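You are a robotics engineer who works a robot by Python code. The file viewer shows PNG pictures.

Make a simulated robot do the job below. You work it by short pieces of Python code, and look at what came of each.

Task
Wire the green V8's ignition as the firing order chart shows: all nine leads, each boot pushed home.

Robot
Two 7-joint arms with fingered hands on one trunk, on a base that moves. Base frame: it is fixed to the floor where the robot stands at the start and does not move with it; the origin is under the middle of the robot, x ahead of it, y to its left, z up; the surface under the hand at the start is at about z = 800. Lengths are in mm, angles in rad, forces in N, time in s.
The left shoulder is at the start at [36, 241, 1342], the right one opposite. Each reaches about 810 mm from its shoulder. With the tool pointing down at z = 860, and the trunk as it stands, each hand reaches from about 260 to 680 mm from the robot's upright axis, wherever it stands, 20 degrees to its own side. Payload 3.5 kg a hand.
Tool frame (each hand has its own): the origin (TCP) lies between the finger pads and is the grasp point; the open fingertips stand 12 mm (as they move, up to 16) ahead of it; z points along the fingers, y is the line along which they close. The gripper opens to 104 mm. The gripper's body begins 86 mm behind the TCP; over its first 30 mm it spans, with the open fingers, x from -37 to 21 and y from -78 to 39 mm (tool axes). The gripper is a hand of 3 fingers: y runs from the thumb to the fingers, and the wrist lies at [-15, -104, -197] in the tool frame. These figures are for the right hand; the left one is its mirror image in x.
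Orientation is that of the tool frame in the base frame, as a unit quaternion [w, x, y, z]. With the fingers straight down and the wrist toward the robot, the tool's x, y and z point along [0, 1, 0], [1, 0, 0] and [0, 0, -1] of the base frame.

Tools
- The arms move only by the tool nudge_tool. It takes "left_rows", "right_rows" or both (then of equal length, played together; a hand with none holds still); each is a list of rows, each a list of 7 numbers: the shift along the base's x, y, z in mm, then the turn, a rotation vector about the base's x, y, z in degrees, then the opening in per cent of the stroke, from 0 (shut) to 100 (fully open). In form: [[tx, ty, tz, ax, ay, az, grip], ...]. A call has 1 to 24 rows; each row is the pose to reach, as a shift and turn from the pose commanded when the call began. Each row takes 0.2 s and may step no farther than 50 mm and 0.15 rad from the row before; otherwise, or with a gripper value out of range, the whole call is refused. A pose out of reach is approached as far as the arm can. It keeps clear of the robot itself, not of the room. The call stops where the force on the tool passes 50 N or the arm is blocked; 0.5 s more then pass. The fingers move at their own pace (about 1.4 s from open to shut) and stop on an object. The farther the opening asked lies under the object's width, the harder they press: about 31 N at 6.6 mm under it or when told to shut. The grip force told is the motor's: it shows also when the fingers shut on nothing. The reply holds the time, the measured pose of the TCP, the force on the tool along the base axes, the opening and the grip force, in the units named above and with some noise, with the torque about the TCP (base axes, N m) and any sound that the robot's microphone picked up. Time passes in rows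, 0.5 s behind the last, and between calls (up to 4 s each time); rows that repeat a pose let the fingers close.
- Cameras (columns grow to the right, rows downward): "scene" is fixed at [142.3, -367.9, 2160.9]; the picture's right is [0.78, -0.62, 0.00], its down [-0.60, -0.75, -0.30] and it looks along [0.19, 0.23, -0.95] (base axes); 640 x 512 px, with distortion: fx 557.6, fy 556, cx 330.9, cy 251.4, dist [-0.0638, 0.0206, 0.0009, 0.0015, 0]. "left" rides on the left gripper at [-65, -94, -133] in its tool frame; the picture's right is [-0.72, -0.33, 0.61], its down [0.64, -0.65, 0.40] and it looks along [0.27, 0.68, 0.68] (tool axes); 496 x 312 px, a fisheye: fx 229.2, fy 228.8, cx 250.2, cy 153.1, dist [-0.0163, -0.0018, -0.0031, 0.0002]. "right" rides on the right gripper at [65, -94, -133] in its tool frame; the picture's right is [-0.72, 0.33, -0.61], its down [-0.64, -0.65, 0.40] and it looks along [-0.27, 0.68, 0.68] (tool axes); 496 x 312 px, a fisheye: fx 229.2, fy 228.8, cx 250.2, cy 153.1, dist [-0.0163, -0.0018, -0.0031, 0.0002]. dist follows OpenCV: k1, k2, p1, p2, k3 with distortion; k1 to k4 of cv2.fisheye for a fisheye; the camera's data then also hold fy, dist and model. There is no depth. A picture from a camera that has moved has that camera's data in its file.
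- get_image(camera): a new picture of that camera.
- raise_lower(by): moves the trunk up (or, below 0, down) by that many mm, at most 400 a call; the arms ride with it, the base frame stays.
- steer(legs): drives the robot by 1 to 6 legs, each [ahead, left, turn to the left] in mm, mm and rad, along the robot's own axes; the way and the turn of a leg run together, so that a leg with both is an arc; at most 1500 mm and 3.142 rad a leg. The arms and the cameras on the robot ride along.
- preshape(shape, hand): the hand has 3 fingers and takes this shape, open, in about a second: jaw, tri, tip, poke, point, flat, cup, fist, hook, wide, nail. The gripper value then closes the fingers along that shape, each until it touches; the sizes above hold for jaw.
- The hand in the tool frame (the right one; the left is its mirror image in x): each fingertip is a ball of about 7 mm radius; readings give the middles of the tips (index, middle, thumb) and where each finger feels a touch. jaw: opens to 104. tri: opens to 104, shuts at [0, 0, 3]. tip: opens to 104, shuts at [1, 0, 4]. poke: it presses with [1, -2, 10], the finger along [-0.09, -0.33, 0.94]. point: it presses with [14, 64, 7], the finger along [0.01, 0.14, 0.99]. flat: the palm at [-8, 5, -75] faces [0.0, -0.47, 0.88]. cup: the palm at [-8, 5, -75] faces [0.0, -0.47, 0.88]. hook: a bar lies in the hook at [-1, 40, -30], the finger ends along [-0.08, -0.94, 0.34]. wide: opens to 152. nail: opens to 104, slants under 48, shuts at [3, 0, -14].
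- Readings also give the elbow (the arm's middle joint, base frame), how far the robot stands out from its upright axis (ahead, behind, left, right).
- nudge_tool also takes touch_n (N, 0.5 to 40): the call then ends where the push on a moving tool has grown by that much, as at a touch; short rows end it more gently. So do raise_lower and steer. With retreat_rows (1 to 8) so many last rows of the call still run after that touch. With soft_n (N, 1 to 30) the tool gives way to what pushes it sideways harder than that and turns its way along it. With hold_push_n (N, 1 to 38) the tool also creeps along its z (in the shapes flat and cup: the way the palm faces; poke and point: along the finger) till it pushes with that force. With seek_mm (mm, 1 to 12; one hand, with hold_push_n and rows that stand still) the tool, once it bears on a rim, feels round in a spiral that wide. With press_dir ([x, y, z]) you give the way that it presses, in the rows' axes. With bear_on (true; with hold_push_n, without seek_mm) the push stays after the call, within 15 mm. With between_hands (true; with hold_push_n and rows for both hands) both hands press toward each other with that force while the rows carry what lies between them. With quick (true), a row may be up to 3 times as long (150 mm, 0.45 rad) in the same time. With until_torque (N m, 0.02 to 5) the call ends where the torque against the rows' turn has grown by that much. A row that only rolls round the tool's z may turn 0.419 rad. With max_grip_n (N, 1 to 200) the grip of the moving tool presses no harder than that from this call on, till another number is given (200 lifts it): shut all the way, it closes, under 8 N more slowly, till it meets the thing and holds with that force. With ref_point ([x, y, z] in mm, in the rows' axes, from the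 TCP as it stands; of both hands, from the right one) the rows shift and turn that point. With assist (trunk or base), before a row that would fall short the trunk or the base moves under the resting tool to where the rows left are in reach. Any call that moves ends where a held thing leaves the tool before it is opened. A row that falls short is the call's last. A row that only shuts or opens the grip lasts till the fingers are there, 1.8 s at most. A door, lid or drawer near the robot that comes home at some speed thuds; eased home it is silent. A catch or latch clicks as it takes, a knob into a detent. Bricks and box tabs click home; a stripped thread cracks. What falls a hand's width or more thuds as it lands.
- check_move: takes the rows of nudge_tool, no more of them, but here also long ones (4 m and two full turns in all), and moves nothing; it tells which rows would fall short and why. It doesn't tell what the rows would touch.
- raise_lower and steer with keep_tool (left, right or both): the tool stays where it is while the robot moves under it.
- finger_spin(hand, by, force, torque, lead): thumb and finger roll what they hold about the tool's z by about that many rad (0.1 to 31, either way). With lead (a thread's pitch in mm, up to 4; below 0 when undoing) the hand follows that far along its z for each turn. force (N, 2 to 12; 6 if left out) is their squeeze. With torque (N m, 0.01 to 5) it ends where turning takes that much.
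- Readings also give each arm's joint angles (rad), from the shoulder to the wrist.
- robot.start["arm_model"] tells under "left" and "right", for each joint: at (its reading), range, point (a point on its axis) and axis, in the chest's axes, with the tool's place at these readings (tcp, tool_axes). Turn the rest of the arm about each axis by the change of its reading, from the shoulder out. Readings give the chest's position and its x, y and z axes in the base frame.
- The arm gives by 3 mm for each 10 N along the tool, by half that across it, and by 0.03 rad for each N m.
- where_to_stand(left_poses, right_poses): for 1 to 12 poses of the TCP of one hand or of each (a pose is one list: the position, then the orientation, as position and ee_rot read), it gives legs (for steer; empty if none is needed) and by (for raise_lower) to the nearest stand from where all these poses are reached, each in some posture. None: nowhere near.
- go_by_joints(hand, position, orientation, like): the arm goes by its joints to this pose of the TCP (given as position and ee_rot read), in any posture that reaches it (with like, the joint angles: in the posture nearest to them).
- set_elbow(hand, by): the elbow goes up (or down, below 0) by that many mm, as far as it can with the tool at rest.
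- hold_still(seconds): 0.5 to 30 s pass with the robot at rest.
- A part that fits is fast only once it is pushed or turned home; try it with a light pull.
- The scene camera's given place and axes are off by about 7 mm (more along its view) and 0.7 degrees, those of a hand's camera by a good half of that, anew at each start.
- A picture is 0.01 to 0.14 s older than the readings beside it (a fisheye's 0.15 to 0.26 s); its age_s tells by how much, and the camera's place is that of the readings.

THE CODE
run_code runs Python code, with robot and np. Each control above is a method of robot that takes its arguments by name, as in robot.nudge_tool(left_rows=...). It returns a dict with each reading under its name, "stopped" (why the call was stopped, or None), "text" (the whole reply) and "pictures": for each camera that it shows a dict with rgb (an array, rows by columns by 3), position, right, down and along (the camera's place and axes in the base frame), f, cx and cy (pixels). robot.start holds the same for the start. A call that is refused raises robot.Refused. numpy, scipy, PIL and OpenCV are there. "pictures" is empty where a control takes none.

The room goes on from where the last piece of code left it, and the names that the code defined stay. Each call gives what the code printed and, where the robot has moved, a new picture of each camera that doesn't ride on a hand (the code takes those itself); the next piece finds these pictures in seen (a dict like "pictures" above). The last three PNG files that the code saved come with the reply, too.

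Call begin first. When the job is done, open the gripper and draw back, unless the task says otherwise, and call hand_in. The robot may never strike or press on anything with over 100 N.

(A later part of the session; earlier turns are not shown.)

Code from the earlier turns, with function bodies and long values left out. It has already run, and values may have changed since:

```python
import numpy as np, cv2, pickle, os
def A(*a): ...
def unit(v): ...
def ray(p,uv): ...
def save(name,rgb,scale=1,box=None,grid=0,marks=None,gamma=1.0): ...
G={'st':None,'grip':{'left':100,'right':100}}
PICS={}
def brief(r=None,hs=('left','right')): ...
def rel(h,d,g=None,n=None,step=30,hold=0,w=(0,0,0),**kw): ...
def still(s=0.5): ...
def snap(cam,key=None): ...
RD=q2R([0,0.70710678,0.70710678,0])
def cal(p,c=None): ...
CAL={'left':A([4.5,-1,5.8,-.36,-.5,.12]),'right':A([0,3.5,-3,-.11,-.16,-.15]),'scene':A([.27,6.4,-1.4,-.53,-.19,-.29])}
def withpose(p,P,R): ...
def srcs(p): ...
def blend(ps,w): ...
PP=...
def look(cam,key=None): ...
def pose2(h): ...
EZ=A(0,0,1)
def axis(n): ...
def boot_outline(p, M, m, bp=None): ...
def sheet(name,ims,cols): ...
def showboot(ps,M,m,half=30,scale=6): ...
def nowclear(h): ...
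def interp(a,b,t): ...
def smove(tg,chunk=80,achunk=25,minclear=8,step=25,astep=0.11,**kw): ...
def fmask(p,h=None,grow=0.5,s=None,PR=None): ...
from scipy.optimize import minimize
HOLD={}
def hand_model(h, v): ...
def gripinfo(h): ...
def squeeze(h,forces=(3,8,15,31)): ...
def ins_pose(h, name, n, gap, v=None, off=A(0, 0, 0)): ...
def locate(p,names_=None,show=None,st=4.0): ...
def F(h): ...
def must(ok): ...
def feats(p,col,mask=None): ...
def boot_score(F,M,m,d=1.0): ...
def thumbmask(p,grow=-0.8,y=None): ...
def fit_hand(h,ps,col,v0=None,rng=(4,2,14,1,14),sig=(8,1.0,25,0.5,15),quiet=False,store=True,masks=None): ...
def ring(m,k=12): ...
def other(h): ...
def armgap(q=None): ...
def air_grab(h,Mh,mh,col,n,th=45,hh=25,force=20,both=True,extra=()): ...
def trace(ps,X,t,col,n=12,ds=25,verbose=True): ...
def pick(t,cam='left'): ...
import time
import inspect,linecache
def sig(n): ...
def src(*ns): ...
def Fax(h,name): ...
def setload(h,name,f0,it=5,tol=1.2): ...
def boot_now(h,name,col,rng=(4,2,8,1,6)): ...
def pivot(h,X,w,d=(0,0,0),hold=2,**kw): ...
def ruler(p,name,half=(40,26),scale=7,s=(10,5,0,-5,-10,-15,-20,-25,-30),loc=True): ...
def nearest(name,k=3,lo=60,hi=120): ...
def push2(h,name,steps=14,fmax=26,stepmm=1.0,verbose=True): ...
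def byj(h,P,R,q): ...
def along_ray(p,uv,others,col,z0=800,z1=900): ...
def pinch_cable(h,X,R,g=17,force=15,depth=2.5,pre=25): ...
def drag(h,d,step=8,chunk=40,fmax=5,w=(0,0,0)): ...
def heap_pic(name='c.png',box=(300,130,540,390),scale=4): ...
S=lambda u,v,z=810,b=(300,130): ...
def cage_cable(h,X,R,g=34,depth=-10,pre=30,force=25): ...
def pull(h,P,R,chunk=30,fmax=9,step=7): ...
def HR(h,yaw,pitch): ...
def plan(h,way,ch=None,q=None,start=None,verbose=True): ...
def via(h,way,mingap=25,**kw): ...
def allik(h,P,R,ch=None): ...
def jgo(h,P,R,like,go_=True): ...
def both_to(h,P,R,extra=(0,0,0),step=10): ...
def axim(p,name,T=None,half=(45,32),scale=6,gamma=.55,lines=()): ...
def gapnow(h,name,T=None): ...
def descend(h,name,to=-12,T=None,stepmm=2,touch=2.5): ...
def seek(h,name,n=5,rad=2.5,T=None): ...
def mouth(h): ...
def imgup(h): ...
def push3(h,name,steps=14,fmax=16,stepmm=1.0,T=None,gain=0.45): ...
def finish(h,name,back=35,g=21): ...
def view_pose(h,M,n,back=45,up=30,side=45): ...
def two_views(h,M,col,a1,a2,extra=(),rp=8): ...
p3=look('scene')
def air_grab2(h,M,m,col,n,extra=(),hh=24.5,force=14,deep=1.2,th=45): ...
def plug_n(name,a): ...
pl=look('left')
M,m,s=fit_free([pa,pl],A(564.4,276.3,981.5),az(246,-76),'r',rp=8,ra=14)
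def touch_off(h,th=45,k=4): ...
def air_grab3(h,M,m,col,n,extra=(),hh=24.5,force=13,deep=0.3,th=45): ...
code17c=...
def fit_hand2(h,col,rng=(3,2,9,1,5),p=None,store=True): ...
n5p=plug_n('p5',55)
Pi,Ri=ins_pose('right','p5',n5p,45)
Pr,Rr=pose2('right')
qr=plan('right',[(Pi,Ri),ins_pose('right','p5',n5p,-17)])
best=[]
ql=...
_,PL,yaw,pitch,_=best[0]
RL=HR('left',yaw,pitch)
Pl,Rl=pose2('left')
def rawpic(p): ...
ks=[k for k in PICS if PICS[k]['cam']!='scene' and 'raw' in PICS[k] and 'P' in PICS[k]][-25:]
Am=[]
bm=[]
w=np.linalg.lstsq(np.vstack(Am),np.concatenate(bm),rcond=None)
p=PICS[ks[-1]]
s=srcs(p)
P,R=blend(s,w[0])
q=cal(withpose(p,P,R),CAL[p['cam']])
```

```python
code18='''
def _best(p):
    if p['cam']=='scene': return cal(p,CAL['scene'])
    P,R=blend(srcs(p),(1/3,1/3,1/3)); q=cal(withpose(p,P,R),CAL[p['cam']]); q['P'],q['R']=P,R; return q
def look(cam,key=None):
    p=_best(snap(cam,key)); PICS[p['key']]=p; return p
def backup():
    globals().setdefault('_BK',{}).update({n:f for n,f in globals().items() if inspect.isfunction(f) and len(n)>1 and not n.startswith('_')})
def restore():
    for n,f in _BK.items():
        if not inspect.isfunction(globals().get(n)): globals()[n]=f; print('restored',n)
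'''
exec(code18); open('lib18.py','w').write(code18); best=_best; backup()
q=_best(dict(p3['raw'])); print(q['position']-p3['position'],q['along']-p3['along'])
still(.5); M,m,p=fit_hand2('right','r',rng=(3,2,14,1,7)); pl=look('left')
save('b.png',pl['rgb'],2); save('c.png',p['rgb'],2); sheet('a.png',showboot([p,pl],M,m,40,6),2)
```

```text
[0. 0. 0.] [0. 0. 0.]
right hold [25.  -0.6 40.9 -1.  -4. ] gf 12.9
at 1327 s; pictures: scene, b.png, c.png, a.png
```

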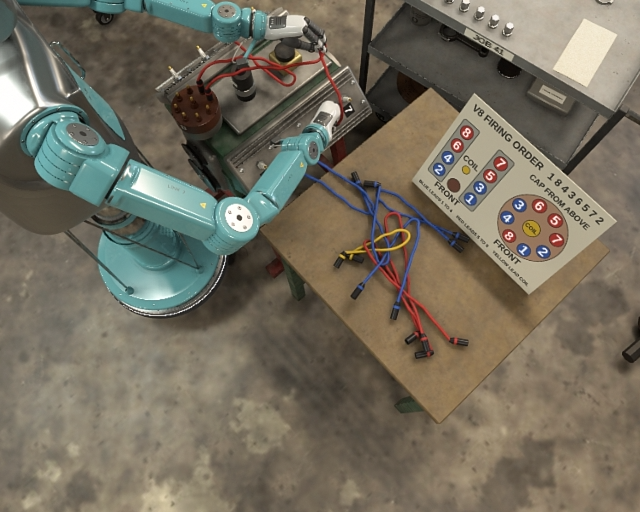

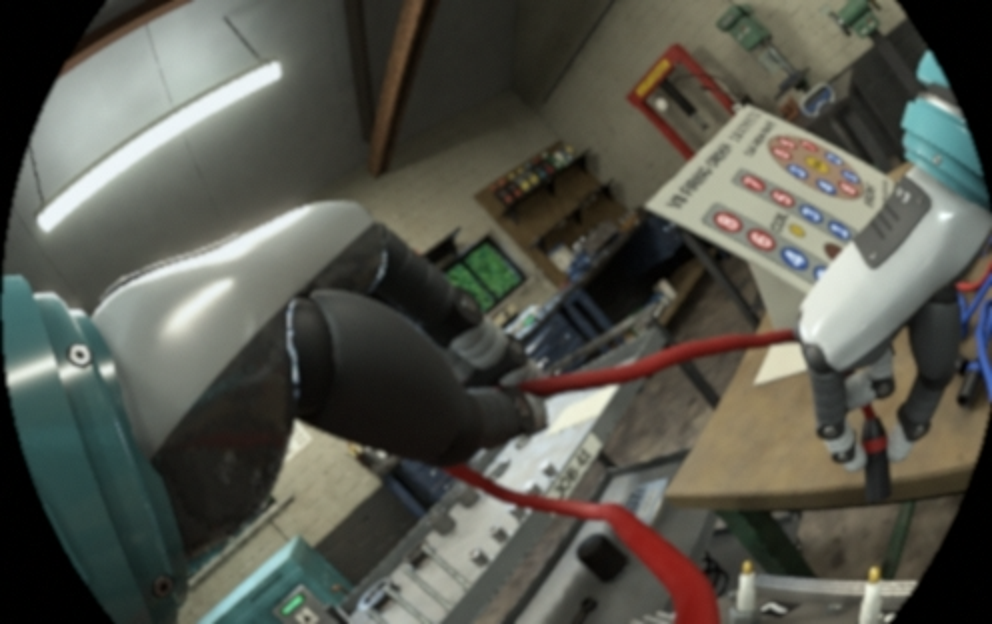

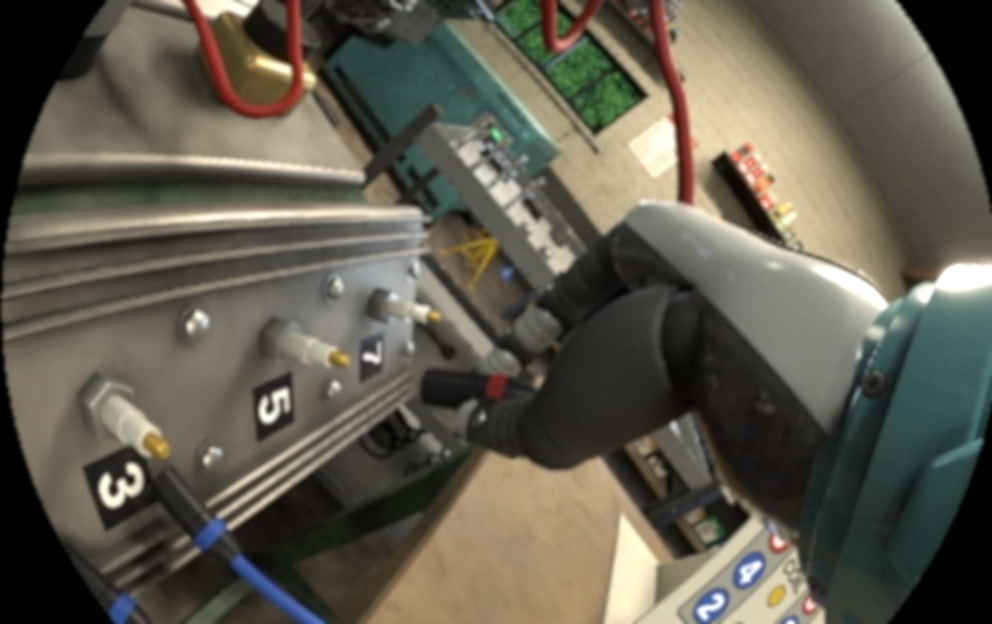

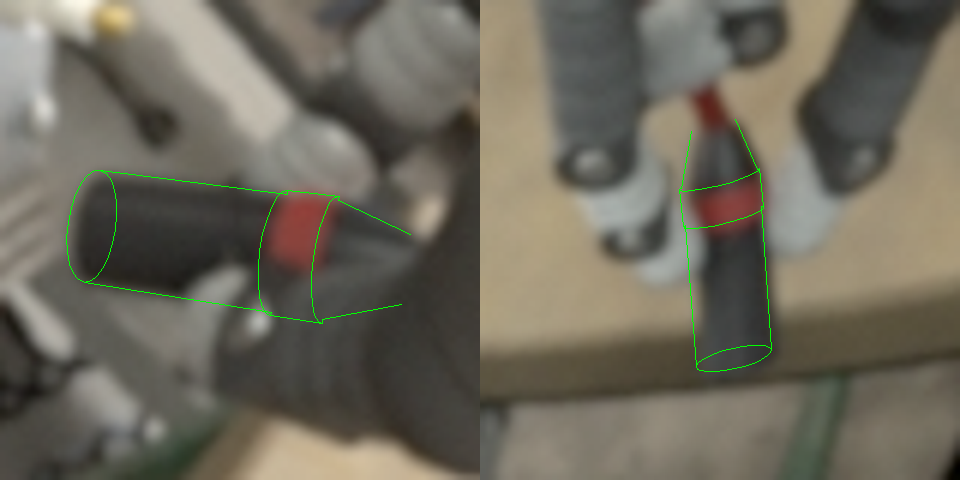

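```python
code18b='''
def target_in(p,name):
    Xf,ob,rs=locate(p); T=Xf(name)
    if name in ob:
        l=unit(np.cross(axis(name),T-p['position'])); d=ray(p,ob[name]); X=p['position']+d*((T-p['position'])@d); T=T+l*((X-T)@l)*0.7
    return T,len(ob),name in ob
def measure2(h,name,col,two=True,rp=3,ra=7):
    still(.5); p=look(h); ps=[p]+([look(other(h))] if two else []); ax=axis(name)
    info=[target_in(q,name) for q in ps]; Ts=[i[0] for i in info]
    if two and info[1][1]==0: Ts[1]=Ts[0]
    Fs=[feats(p,col,thumbmask(p,y=-13))]+[feats(q,col,fmask(q)) for q in ps[1:]]
    v0=HOLD[h].copy(); V0=np.r_[v0,0,0,0]; RG=A(3,2,ra+2,1.5,ra,2,2,2); SG=A(5,1.2,9,1.2,6,1.5,1.5,1.5)
    V0[1]=v0[1]*.5; V0[3]=v0[3]*.5
    def model(v):
        M,m=hand_model(h,v[:5]); return p['P']+p['R']@M,p['R']@m
    def f(v,d):
        M,m=model(v); s=boot_score(Fs[0],M,m,d)
        if two: s+=boot_score(Fs[1],M+Ts[1]-Ts[0]+v[5:],m,d)
        return -s+0.5*np.sum(((v-V0)/SG)**2)
    rs=np.random.RandomState(0); V=V0+RG*rs.uniform(-1,1,(400,8)); V[0]=V0; c=np.array([f(v,2.5) for v in V]); out=[]
    for v in V[np.argsort(c)[:3]]:
        for d,k in ((2.0,.25),(1.0,.15),(1.0,.08)):
            r=minimize(f,v,args=(d,),method='Nelder-Mead',options=dict(initial_simplex=np.vstack([v,v+np.diag(RG*k)]),xatol=.05,fatol=.01,maxfev=450,adaptive=True)); v=r.x
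        out.append((r.fun,v))
    out.sort(key=lambda t:t[0]); v=out[0][1]; M,m=model(v); HOLD[h]=v[:5].copy()
    e=M-Ts[0]; lat=e-ax*(e@ax); Ms=[M]
    if two:
        M1=M+Ts[1]-Ts[0]+v[5:]; Ms.append(M1)
        l0=unit(np.cross(ax,Ts[0]-p['position'])); l1=unit(np.cross(ax,Ts[1]-ps[1]['position'])); sn=np.linalg.norm(np.cross(l0,l1))
        if sn>0.35 and info[1][1]>0: lat=np.linalg.solve(np.array([l0,l1,ax]),A(e@l0,(M1-Ts[1])@l1,0))
    w=np.degrees(np.cross(m,-ax))
    print('hold',v[:5].round(1),'score %.0f'%(-out[0][0]/len(ps)),'| lat',lat.round(1),'gap %.1f'%(e@ax),'tilt %.1f'%np.linalg.norm(w),[(i[1],i[2]) for i in info],('sin %.2f'%sn if two else ''),v[5:].round(1))
    ims=[axim(q,name,T,lines=boot_outline(q,Mi,m)) for q,T,Mi in zip(ps,Ts,Ms)]
    return dict(M=M,m=m,lat=lat,gap=float(e@ax),w=w,T=Ts[0],ims=ims,ps=ps,Ts=Ts)
def align2(h,name,col,gap,rot=True,two=True,pre=2.0):
    r=measure2(h,name,col,two); ax=axis(name); w=r['w']
    if rot and pre:
        P,R=pose2(h); w=w+unit(np.cross(r['m'],R[:,1]))*pre
    pivot(h,r['M'],w if rot else A(0,0,0),d=-r['lat']+ax*(gap-r['gap']),step=8); return r
'''
exec(code18b); open('lib18.py','a').write(code18b); backup()
Pl,Rl=pose2('left'); via('left',[(Pl+A(0,0,-10),HR('left',-45,25))],step=6,astep=0.05)
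r1=align2('right','p5','r',22)
r2=align2('right','p5','r',10)
r3=measure2('right','p5','r')
sheet('a.png',r2['ims']+r3['ims'],2)
```

```text
left path: margin 0.18 clear 145 armgap 142 [ 1.6 -0.2 -2.2  0.7  1.  -0.1  1.1]
hold [24.2 -0.9 41.3 -1.  -4.6] score 30 | lat [-0.4 -0.7 -0.7] gap 44.8 tilt 6.7 [(3, True), (2, True)] sin 0.74 [-0.4 -0.5 -0.2]
hold [23.8 -1.1 37.1 -1.2 -7.4] score 29 | lat [ 1.2 -1.2 -1.2] gap 21.9 tilt 4.4 [(3, True), (2, True)] sin 0.76 [-0.5 -0.5 -0.3]
hold [23.7 -1.2 36.3 -1.  -7.4] score 28 | lat [1.6 1.2 1.1] gap 10.5 tilt 2.3 [(3, True), (2, True)] sin 0.78 [-0.5  0.1 -0.3]
at 1333 s; pictures: scene, a.png
```

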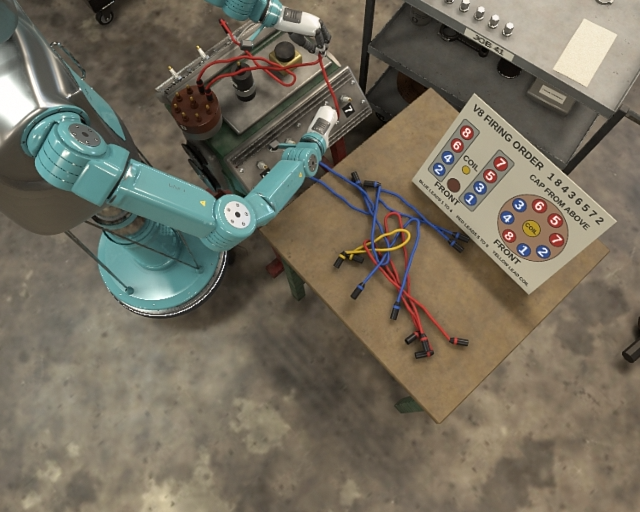

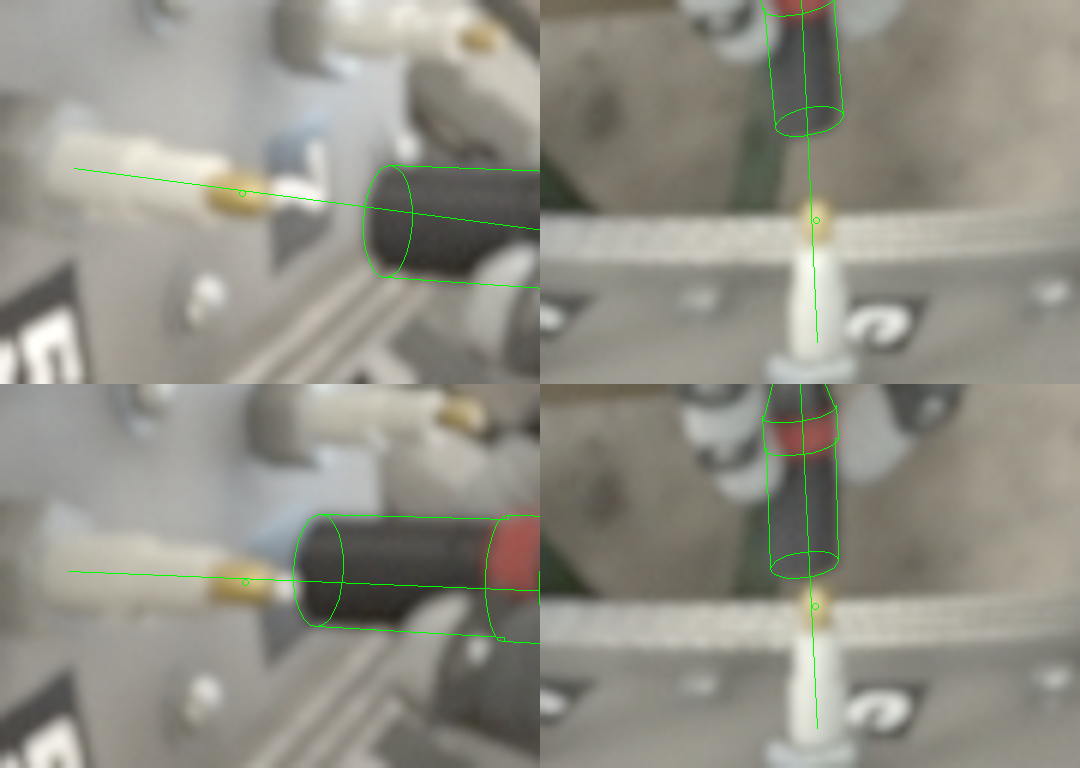

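```python
ax=axis('p5'); r=r3
for g in (6,1,-3):
    rel('right',-r['lat']*0.9+ax*(g-r['gap']),step=3,hold=2,touch_n=3); print(Fax('right','p5'))
    r=measure2('right','p5','r')
ims=r['ims']
rel('right',-r['lat']*0.9,hold=2)
descend('right','p5',to=-13,T=r['T'],stepmm=1.5)
r=measure2('right','p5','r'); sheet('a.png',ims+r['ims'],2)
```

```text
(-0.4330795332479559, array([1.1 , 5.22, 5.14]))
hold [23.7 -1.2 36.3 -1.  -8.2] score 31 | lat [-0.9 -0.   0. ] gap 6.1 tilt 1.6 [(3, True), (2, True)] sin 0.78 [-0.4  0.  -0.2]
(0.12059572186380861, array([0.39, 5.56, 5.51]))
hold [23.4 -1.1 35.9 -1.1 -9. ] score 30 | lat [-0.8  0.3  0.3] gap 1.6 tilt 1.6 [(1, False), (2, True)] sin 0.78 [-0.1 -2.1  0.7]
(0.4601590620215088, array([0.98, 5.32, 5.24]))
hold [23.4 -0.8 35.4 -1.3 -8.4] score 32 | lat [ 0.3 -0.4 -0.4] gap -3.1 tilt 2.3 [(1, False), (1, False)] sin 0.78 [-1.1 -0.2 -0.4]
  gap -3.7 F 0.3 [1.  5.5 5.4]
  gap -6.2 F 1.5 [0.3 4.  4. ]
  gap -6.8 F 1.5 [-0.   3.9  3.9]
  gap -7.3 F 2.5 [-0.1  3.2  3.2]
  gap -8.8 F 3.8 [-0.5  2.2  2.2]
descend ends at gap -8.8
hold [ 22.3  -1.4  32.7  -1.8 -11.8] score 32 | lat [-0.6 -0.4 -0.4] gap -7.9 tilt 5.1 [(1, False), (1, False)] sin 0.77 [-0.9 -0.3 -0.7]
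at 1345 s; pictures: scene, a.png
```

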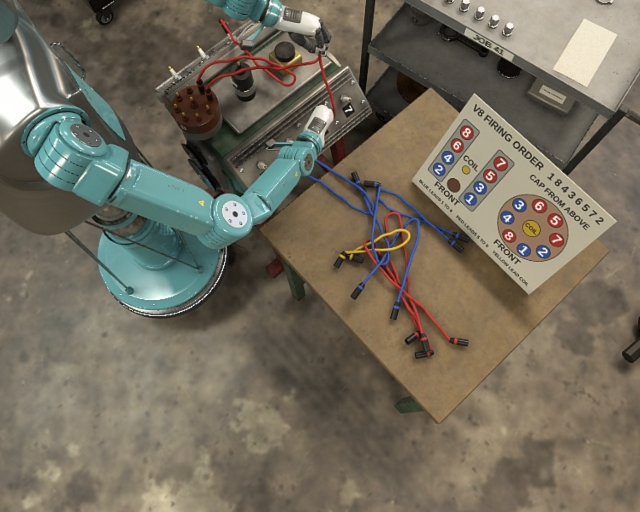

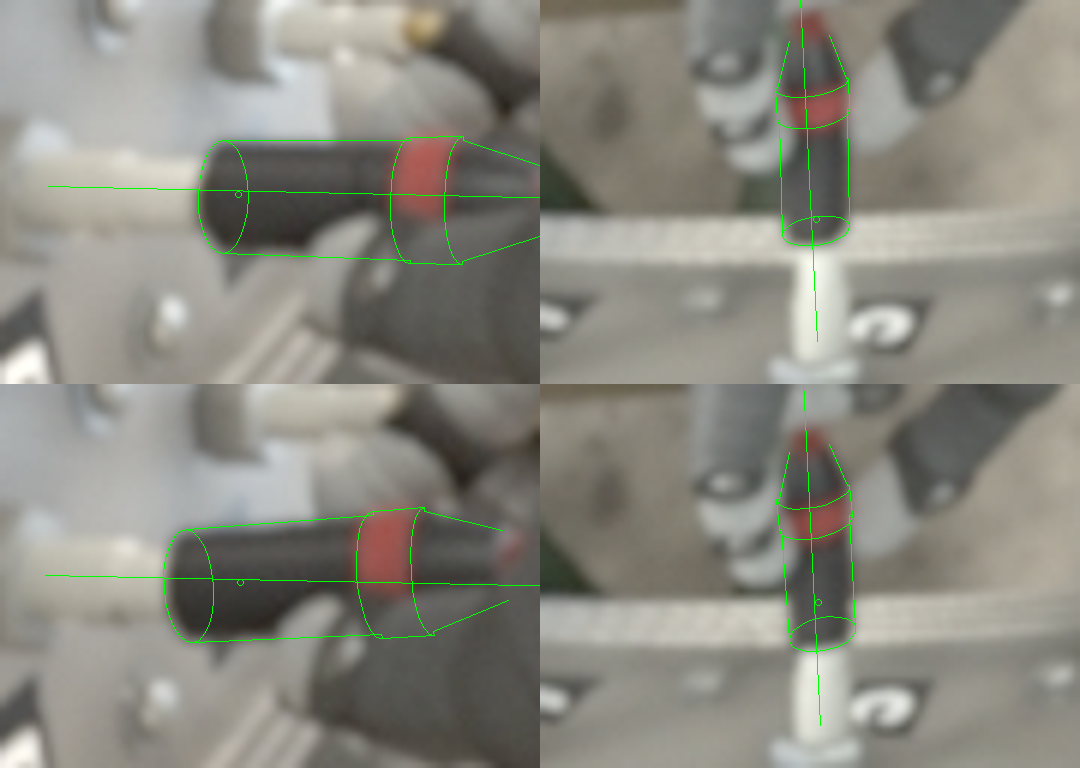

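```python
still(1); brief(); print(nowclear('right'),nowclear('left'),armgap(),F('left'),F('right'))
P,R=pose2('right'); print('cam',P+R@A(65,-94,-133),'wrist',P+R@A(-15,-104,-197)); print(G['st'].get('right_elbow'))
pl=look('left'); pr=look('right'); save('a.png',pl['rgb'],2); save('b.png',pr['rgb'],2); p3=look('scene'); save('c.png',p3['rgb'],5,(180,10,380,200))
```

```text
L [ 640.2  303.6 1048. ] F [-0.8, -2.0, -3.4] T [0.0, 0.02, 0.01] w 0.1 gf 21.9 q [1.588, -0.234, -2.208, 0.759, 0.881, -0.12, 1.203]
R [594.9 234.7 861.7] F [0.3, -0.3, 5.3] T [-0.35, -0.03, 0.03] w 7.1 gf 13.2 q [0.653, 0.71, -1.105, 1.171, 0.588, 0.054, 0.497]
  t 1345.9 stopped None base [16.1, 481.8, -0.011] chest [38.1, 480.3, 1320.5] {'left_mean force': [-0.74, -2.49, -3.61], 'right_mean force': [0.14, -0.43, 4.71], 'right_touch': [[0.4, 7.7, 3.9], None, [-2.7, -8.1, 3.3]]}
{'upper': 304, 'fore': 117, 'wrist': 76, 'cam': 76, 'palm': 70} {'upper': 299, 'fore': 157, 'wrist': 146, 'cam': 151, 'palm': 164} (164, 'palm', 'palm') [-0.74 -2.49 -3.61] [ 0.14 -0.43  4.71]
cam [437.21 231.17 939.24] wrist [433.67 137.97 982.78]
[204.6, 62.7, 1123.7]
at 1346 s; pictures: scene, a.png, b.png, c.png
```

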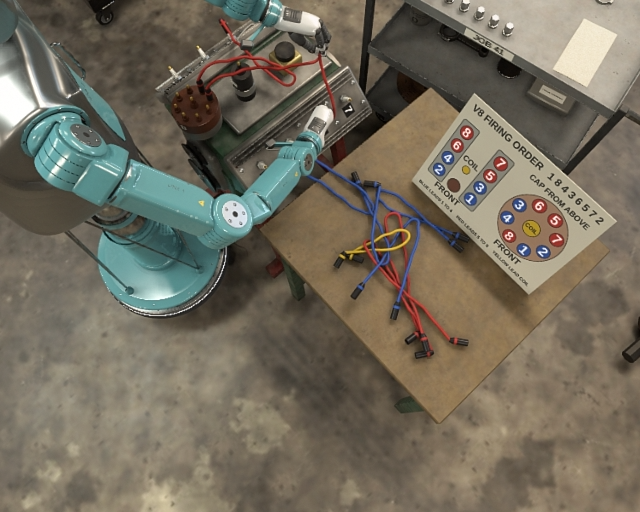

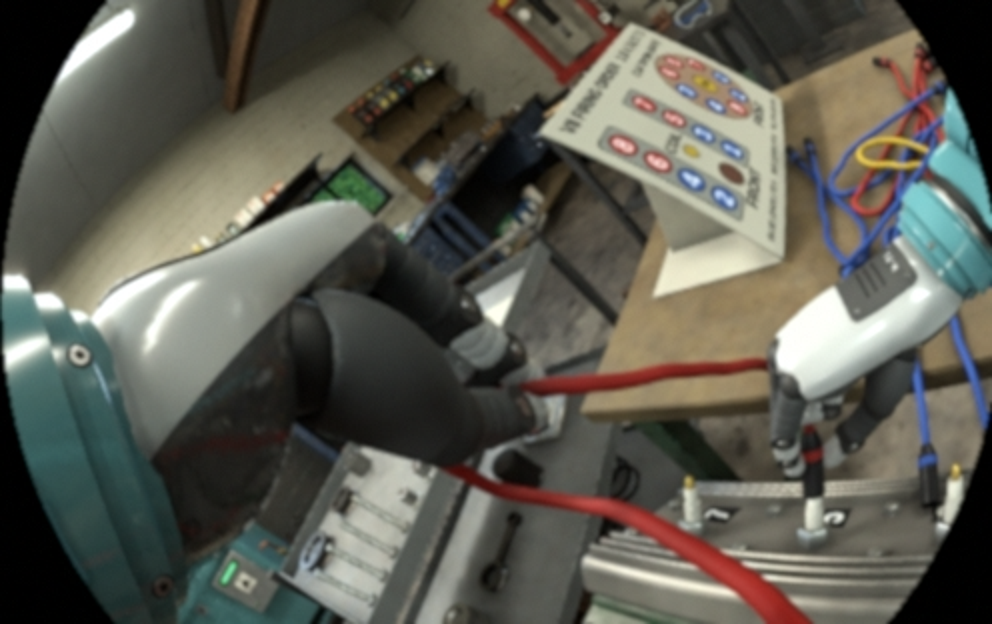

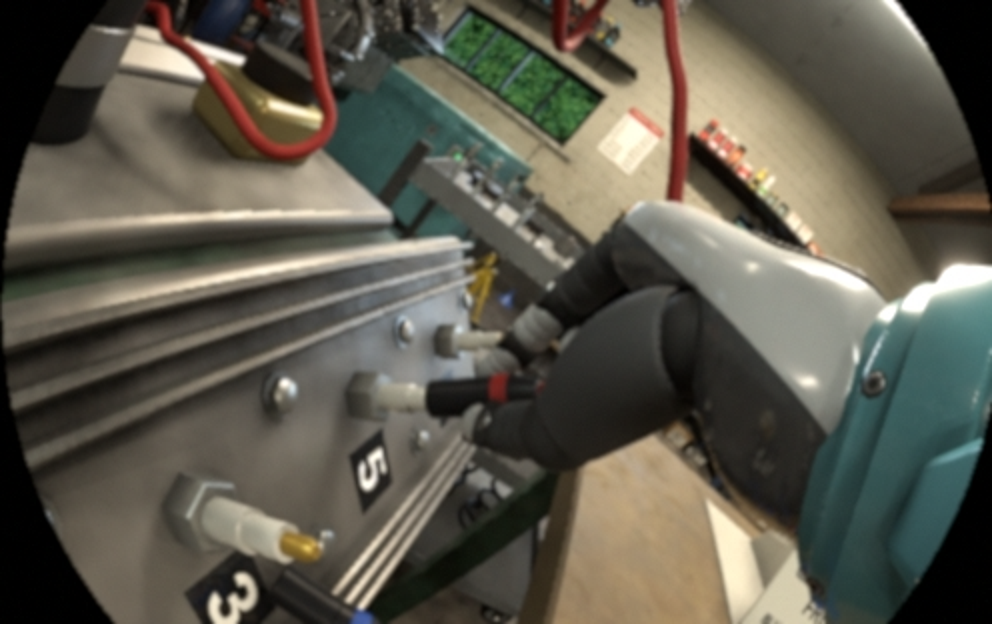

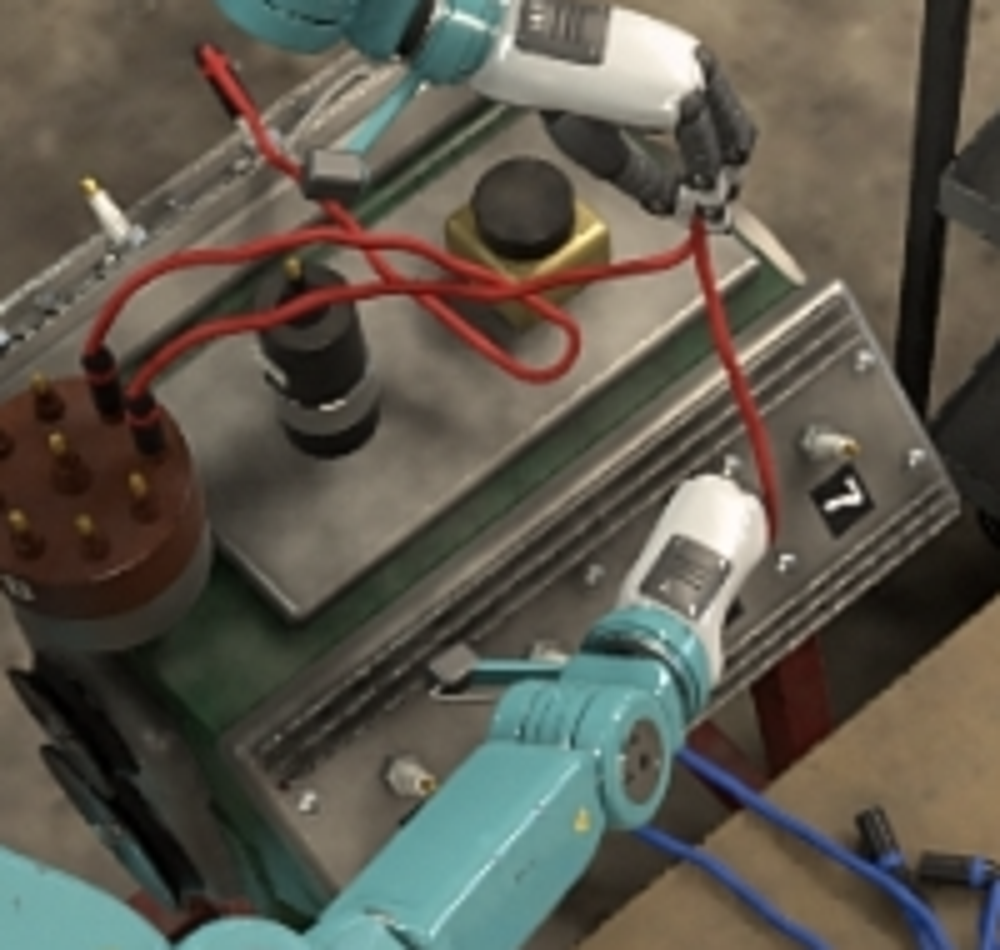

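```python
rel('left',(5,-28,-22),n=5,hold=2); print(F('left'),Fax('right','p5')); gripinfo('right')
r=measure2('right','p5','r')
pivot('right',r['M'],r['w']*1.1); print(Fax('right','p5'))
r2=measure2('right','p5','r'); sheet('a.png',r['ims']+r2['ims'],2)
```

```text
[-0.5  0.4  1.3] (4.05956633559311, array([ 0.5 , -0.14, -0.17]))
right w 7.1 gf 12.4 tips [[0.3, 12.1, 5.5], [-9.0, -2.2, -59.6], [-3.5, -13.0, 2.8]] touch [[-0.1, 8.3, 4.1], None, [-3.2, -8.4, 3.0]]
hold [22.4 -1.1 33.5 -1.5 -9.3] score 33 | lat [-0.8 -0.5 -0.4] gap -8.4 tilt 3.4 [(1, False), (1, False)] sin 0.77 [-1.1 -0.  -0.7]
(0.9924857114901467, array([ 0.03, -0.11, -0.11]))
hold [23.1 -1.  33.5 -1.3 -9.9] score 34 | lat [-0.6 -0.7 -0.7] gap -10.4 tilt 1.1 [(1, False), (1, False)] sin 0.78 [-0.8 -0.1 -0.4]
at 1349 s; pictures: scene, a.png
```

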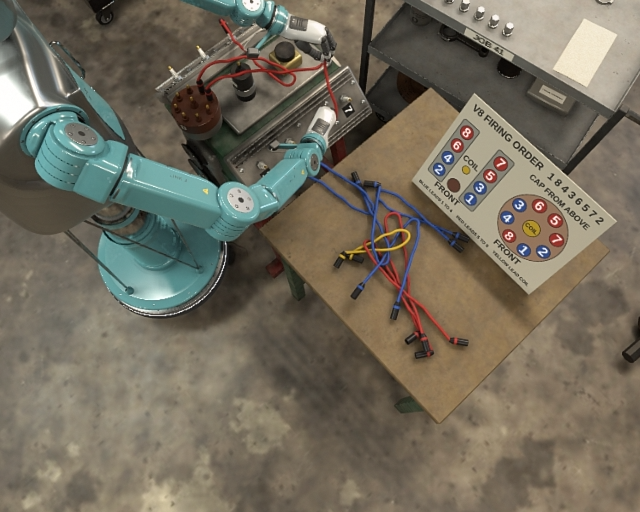

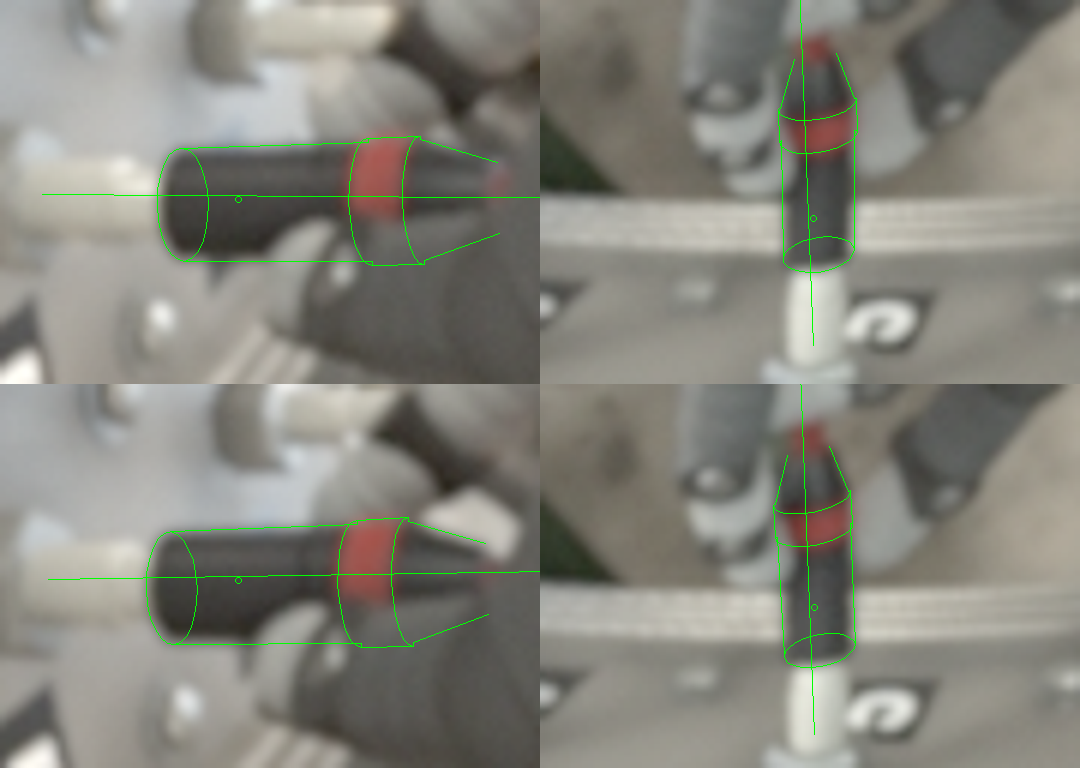

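```python
restore(); print(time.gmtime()[3:5]); gripinfo('right')
push2('right','p5',steps=4,fmax=5)
squeeze('right',(20,))
hd=push2('right','p5',steps=7,fmax=11)
r=measure2('right','p5','r'); print(F('left'))
sheet('a.png',r['ims'],2)
```

```text
(4, 2)
right w 7.0 gf 12.5 tips [[0.3, 12.1, 5.5], [-9.0, -2.2, -59.6], [-3.5, -13.0, 2.8]] touch [[-0.3, 7.5, 4.7], None, [-2.0, -8.1, 3.5]]
 1 went 0.2 [-0.1 -0.3 -0.3] F 1.2 [0.2 0.7 0.7]  7.1 13.1 [-3.5, -13.0, 2.8]
 2 went 0.0 [ 0.  -0.3 -0.3] F 3.6 [ 0.  -0.4 -0.4]  7.1 13.0 [-3.5, -13.0, 2.8]
 3 went 0.5 [-1.  -0.   0.1] F 5.4 [0.7 0.1 0.1]  7.1 12.8 [-3.5, -13.0, 2.8]
20 right w 7.0 gf 19.2 tips [[1.5, 11.7, 4.4], [-9.0, -2.2, -59.6], [-3.2, -11.7, 3.0]] touch [[1.3, 8.2, 3.8], None, [-2.5, -7.2, 3.5]]
 1 went 0.1 [ 1.4 -0.7 -0.8] F 7.3 [0.9 0.4 0.3]  6.7 19.5 [-3.5, -12.0, 1.9]
 2 went -0.0 [ 2.  -0.4 -0.5] F 7.6 [0.1 0.6 0.6]  6.7 20.1 [-3.5, -12.0, 1.9]
 3 went 1.4 [ 1.5  0.1 -0. ] F 9.4 [0.5 0.1 0.1]  6.7 19.8 [-3.8, -10.7, 1.0]
 4 went 1.1 [1.8 0.1 0. ] F 9.9 [1.1 0.4 0.3]  6.7 20.4 [-3.8, -10.7, 1.0]
 5 went 1.6 [ 1.   0.1 -0. ] F 10.5 [0.7 0.5 0.4]  6.7 20.0 [-3.8, -10.7, 1.0]
 6 went 2.2 [ 0.8 -0.  -0.1] F 11.4 [0.9 0.6 0.5]  6.8 19.7 [-3.8, -10.7, 1.0]
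hold [ 21.8  -1.   33.8  -0.6 -12.5] score 34 | lat [ 0.1 -0.7 -0.7] gap -11.7 tilt 3.3 [(1, False), (1, False)] sin 0.78 [-0.1  0.  -0.6]
[-0.18  0.11  0.6 ]
at 1356 s; pictures: scene, a.png
```

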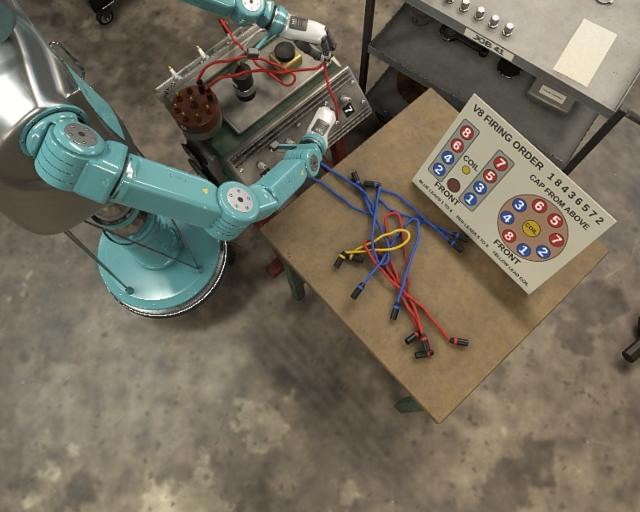

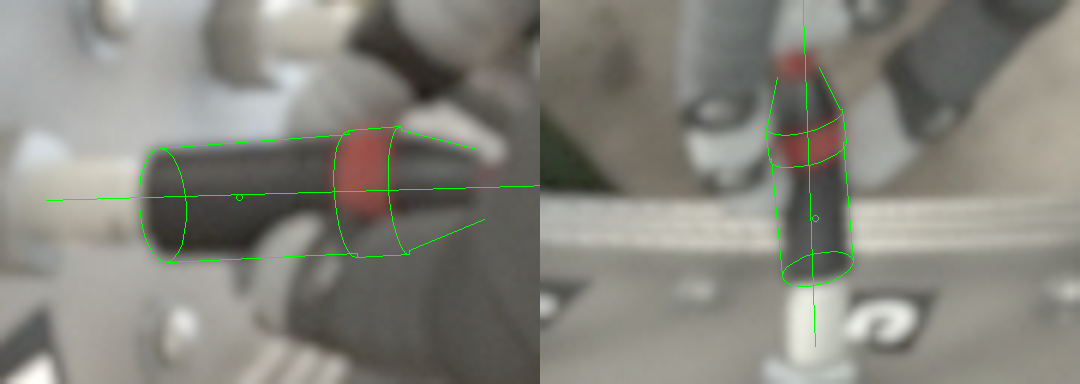

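```python
code18c='''
def seat(h,name,col,two=True,rounds=4,r=None,fmax=17):
    hh0=HOLD[h][0]; ims=[]
    for k in range(rounds):
        r=r or measure2(h,name,col,two,ra=5); ims=r['ims']
        if HOLD[h][0]<hh0-5: print('slid'); break
        if np.linalg.norm(r['w'])>1.5:
            w=r['w']*min(1,5/np.linalg.norm(r['w'])); q=pivot(h,r['M'],w); print('pivot',w.round(1),'F %.1f'%Fax(h,name)[0],Fax(h,name)[1].round(1),q.get('heard',''))
            if 'snap' in str(q.get('heard')): return True
        hd=push2(h,name,steps=3,fmax=fmax); r=None
        if hd and 'snap' in hd: return True
    sheet('a.png',ims,2); return False
'''
exec(code18c); open('lib18.py','a').write(code18c); backup()
ok=seat('right','p5','r',r=r); print(ok)
r=measure2('right','p5','r'); sheet('a.png',r['ims'],2)
```

```text
pivot [ 1.2 -2.1 -2.2] F 10.0 [1.  1.  0.9] 
 1 went -0.2 [ 0.1 -0.4 -0.4] F 10.3 [0.9 1.  1. ]  6.8 19.9 [-3.8, -10.7, 1.0]
 2 went 0.2 [0.3 0.2 0.2] F 12.4 [1.  0.6 0.6]  6.8 19.2 [-5.2, -11.5, 2.0]
 3 went 0.4 [ 0.4 -0.  -0.1] F 13.5 [0.5 1.2 1.2]  6.8 19.9 [-5.2, -11.5, 2.0]
hold [ 21.2  -1.   35.3  -0.7 -13.7] score 32 | lat [ 0.3 -0.9 -0.9] gap -13.0 tilt 1.6 [(1, False), (1, False)] sin 0.79 [-0.6 -0.2 -0.7]
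pivot [-0.4 -1.1 -1.1] F 13.7 [0.4 0.6 0.5] 
 1 went 0.7 [-0.7  0.   0.1] F 14.2 [0.5 0.9 0.9]  6.8 19.7 [-5.2, -11.5, 2.0]
 2 went 2.7 [0.2 0.5 0.5] F 11.6 [0.7 1.4 1.3] snap 6.8 20.2 [-5.2, -11.5, 2.0]
True
hold [ 21.1  -1.   35.7  -0.8 -14.8] score 31 | lat [ 0.1 -0.7 -0.7] gap -15.3 tilt 1.2 [(1, False), (1, False)] sin 0.79 [-0.6  0.1 -0.5]
at 1362 s; pictures: scene, a.png
```

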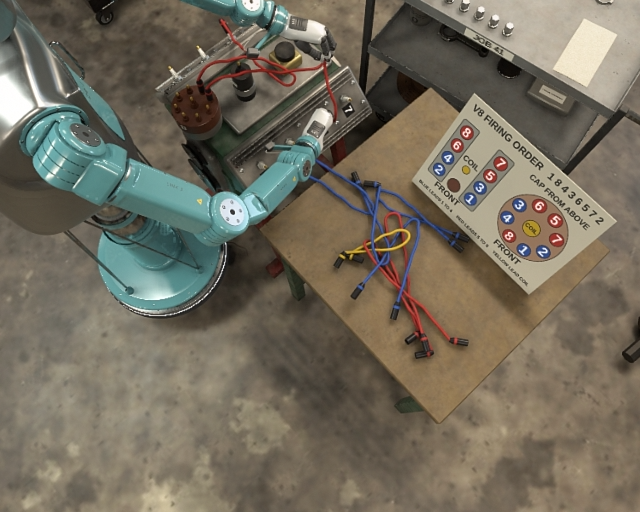

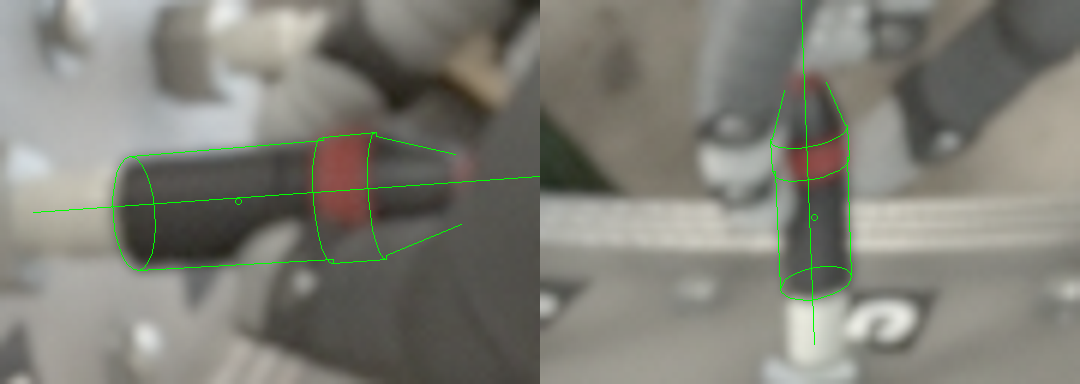

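```python
push2('right','p5',steps=3,fmax=15.5)
r=measure2('right','p5','r')
finish('right','p5',back=25,g=26); print(F('left'))
still(.5); pr=look('right'); pl=look('left')
sheet('a.png',[ruler(pr,'p5',half=(50,36),scale=5),ruler(pl,'p5',half=(50,36),scale=5)],2); save('b.png',pl['rgb'],2)
```

```text
1 went 0.5 [-0.2  0.1  0.1] F 12.2 [1.7 1.4 1.3]  6.8 19.7 [-5.2, -11.5, 2.0]
 2 went 2.1 [-0.4 -0.3 -0.2] F 11.7 [0.8 1.3 1.3]  6.8 19.7 [-5.2, -11.5, 2.0]
 3 went 2.6 [ 0.1 -0.1 -0.1] F 13.6 [-0.3  1.1  1.1]  6.7 19.9 [-5.2, -11.5, 2.0]
hold [ 20.   -1.1  33.9  -1.5 -12.5] score 30 | lat [-0.4 -0.8 -0.7] gap -16.9 tilt 1.7 [(1, False), (1, False)] sin 0.79 [-1.1  0.3 -0.9]
home push 14.9
pull -3.1 moved 0.2 
released [0.6 1.1 0. ] 
[0.4 0.3 0.7]
p5 [-0.8 -0.4 -0.1] {'p3': [0.0, -0.0]} dist 202 view 71
p5 [0.8 0.3 0. ] {'p7': [0.0, 0.0]} dist 298 view 67
at 1380 s; pictures: scene, a.png, b.png
```

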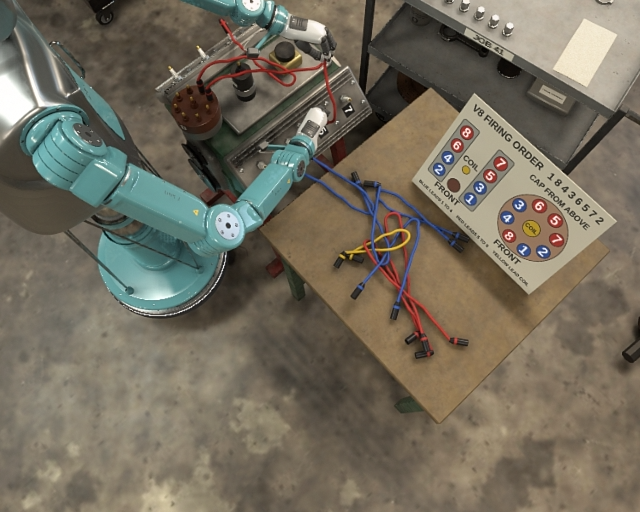

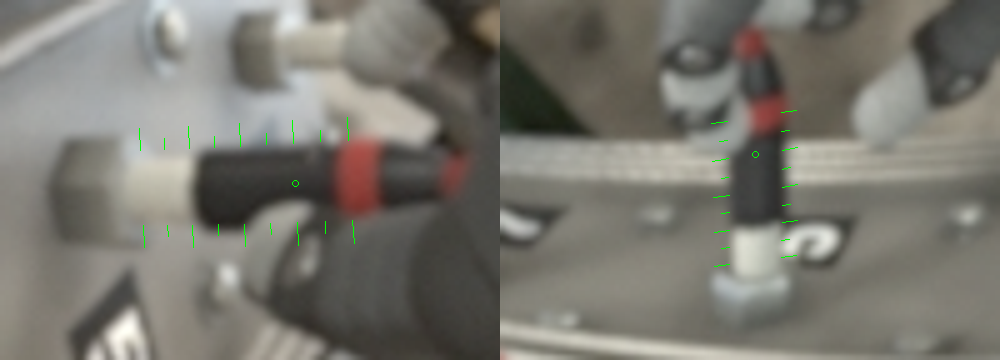

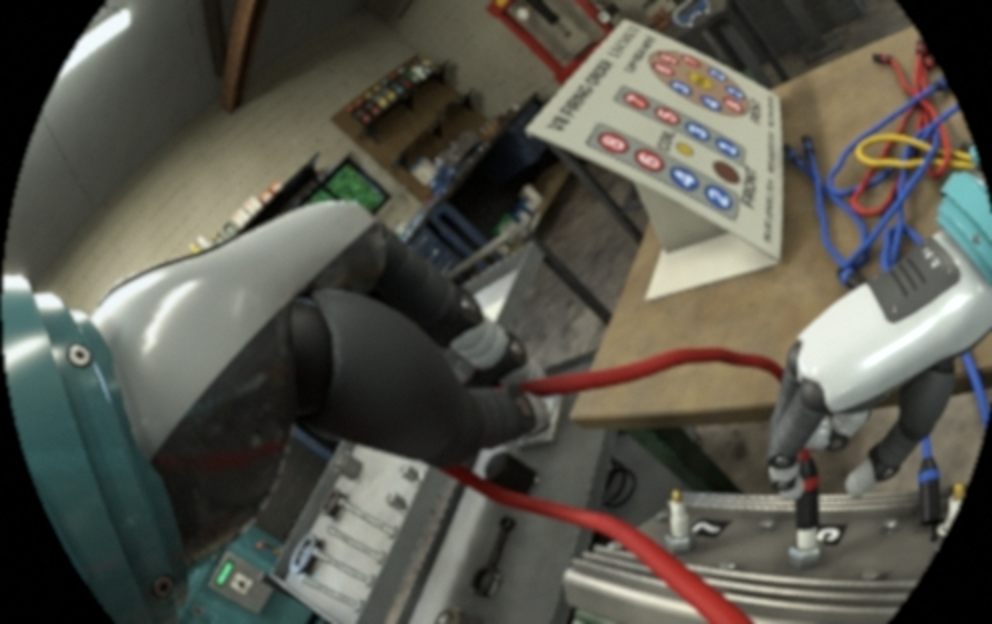

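```python
P,R=pose2('right'); nn=unit(-R[:,2]-ax*(-R[:,2]@ax))
via('right',[(P+nn*22+A(-12,0,5),R),(P+A(-90,-20,90),R)],step=12); print(F('right'),F('left'))
Pl,Rl=pose2('left')
via('left',[(A(625,330,1010),HR('left',-45,10))],step=10); print(F('left'))
rel('left',(0,0,0),g=45,hold=2,max_grip_n=200); Pl,Rl=pose2('left'); r=rel('left',-Rl[:,2]*70,n=5); print(r.get('heard'),F('left'))
via('left',[(A(560,520,1140),Rl),(A(470,700,1140),RD)])
P,R=pose2('right'); via('right',[(A(480,200,1130),RD)])
still(1); pl=look('left'); pr=look('right'); p3=look('scene'); save('c.png',p3['rgb'],4,(150,0,540,390)); save('b.png',pl['rgb'],2)
```

```text
right path: margin 0.62 clear 86 armgap 116 [ 0.   0.9 -0.4  1.9  0.6 -0.2  0.4]
[ 0.1 -0.5 -0.2] [-0.1  0.6  1.1]
left path: margin 0.02 clear 137 armgap 139 [ 1.6 -0.4 -2.5  0.6 -0.6  0.3  3. ]
[-0.5 -0.3  0.2]
None [ 0.2 -0.7 -0.6]
left path fails in leg 0 [ 582.  448. 1116.] [ 2.16  0.03 -2.55  1.46 -0.52  0.06  2.98]
Traceback (most recent call last):
  File "code200", line 6, in <module>
    via('left',[(A(560,520,1140),Rl),(A(470,700,1140),RD)])
    ~~~^^^^^^^^^^^^^^^^^^^^^^^^^^^^^^^^^^^^^^^^^^^^^^^^^^^^
Halt: no path
at 1390 s; pictures: scene
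```

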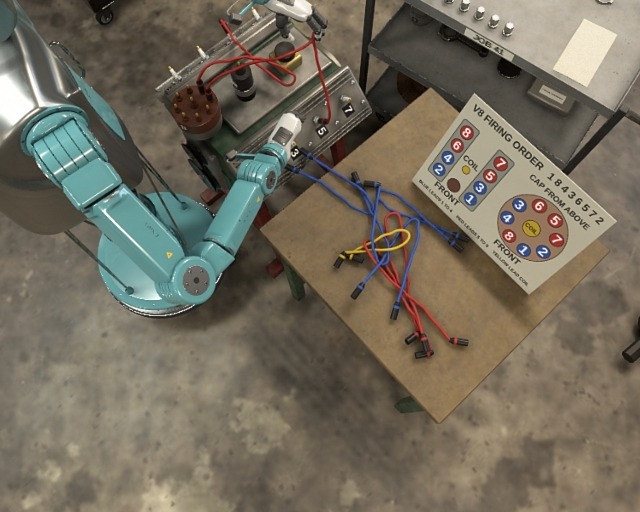

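```python
still(.5); pl=look('left'); p3=look('scene'); brief(); save('c.png',p3['rgb'],5,(180,0,380,170)); save('b.png',pl['rgb'],2)
```

```text
L [ 616.1  339.  1080.9] F [-0.3, -1.7, -0.7] T [0.03, 0.04, -0.02] w 45.5 gf 0.1 q [1.89, -0.297, -2.545, 0.888, -0.475, 0.234, 3.03]
R [490.  223.8 958.6] F [-0.8, 0.2, 0.0] T [0.01, 0.0, -0.01] w 29.2 gf 0.0 q [0.031, 0.923, -0.431, 1.894, 0.539, -0.243, 0.445]
  t 1390.2 stopped None base [16.1, 481.8, -0.011] chest [38.4, 480.8, 1322.5] {'left_mean force': [0.2, -0.45, -1.0], 'right_mean force': [-0.05, 0.03, 0.4]}
at 1390 s; pictures: scene, c.png, b.png
```

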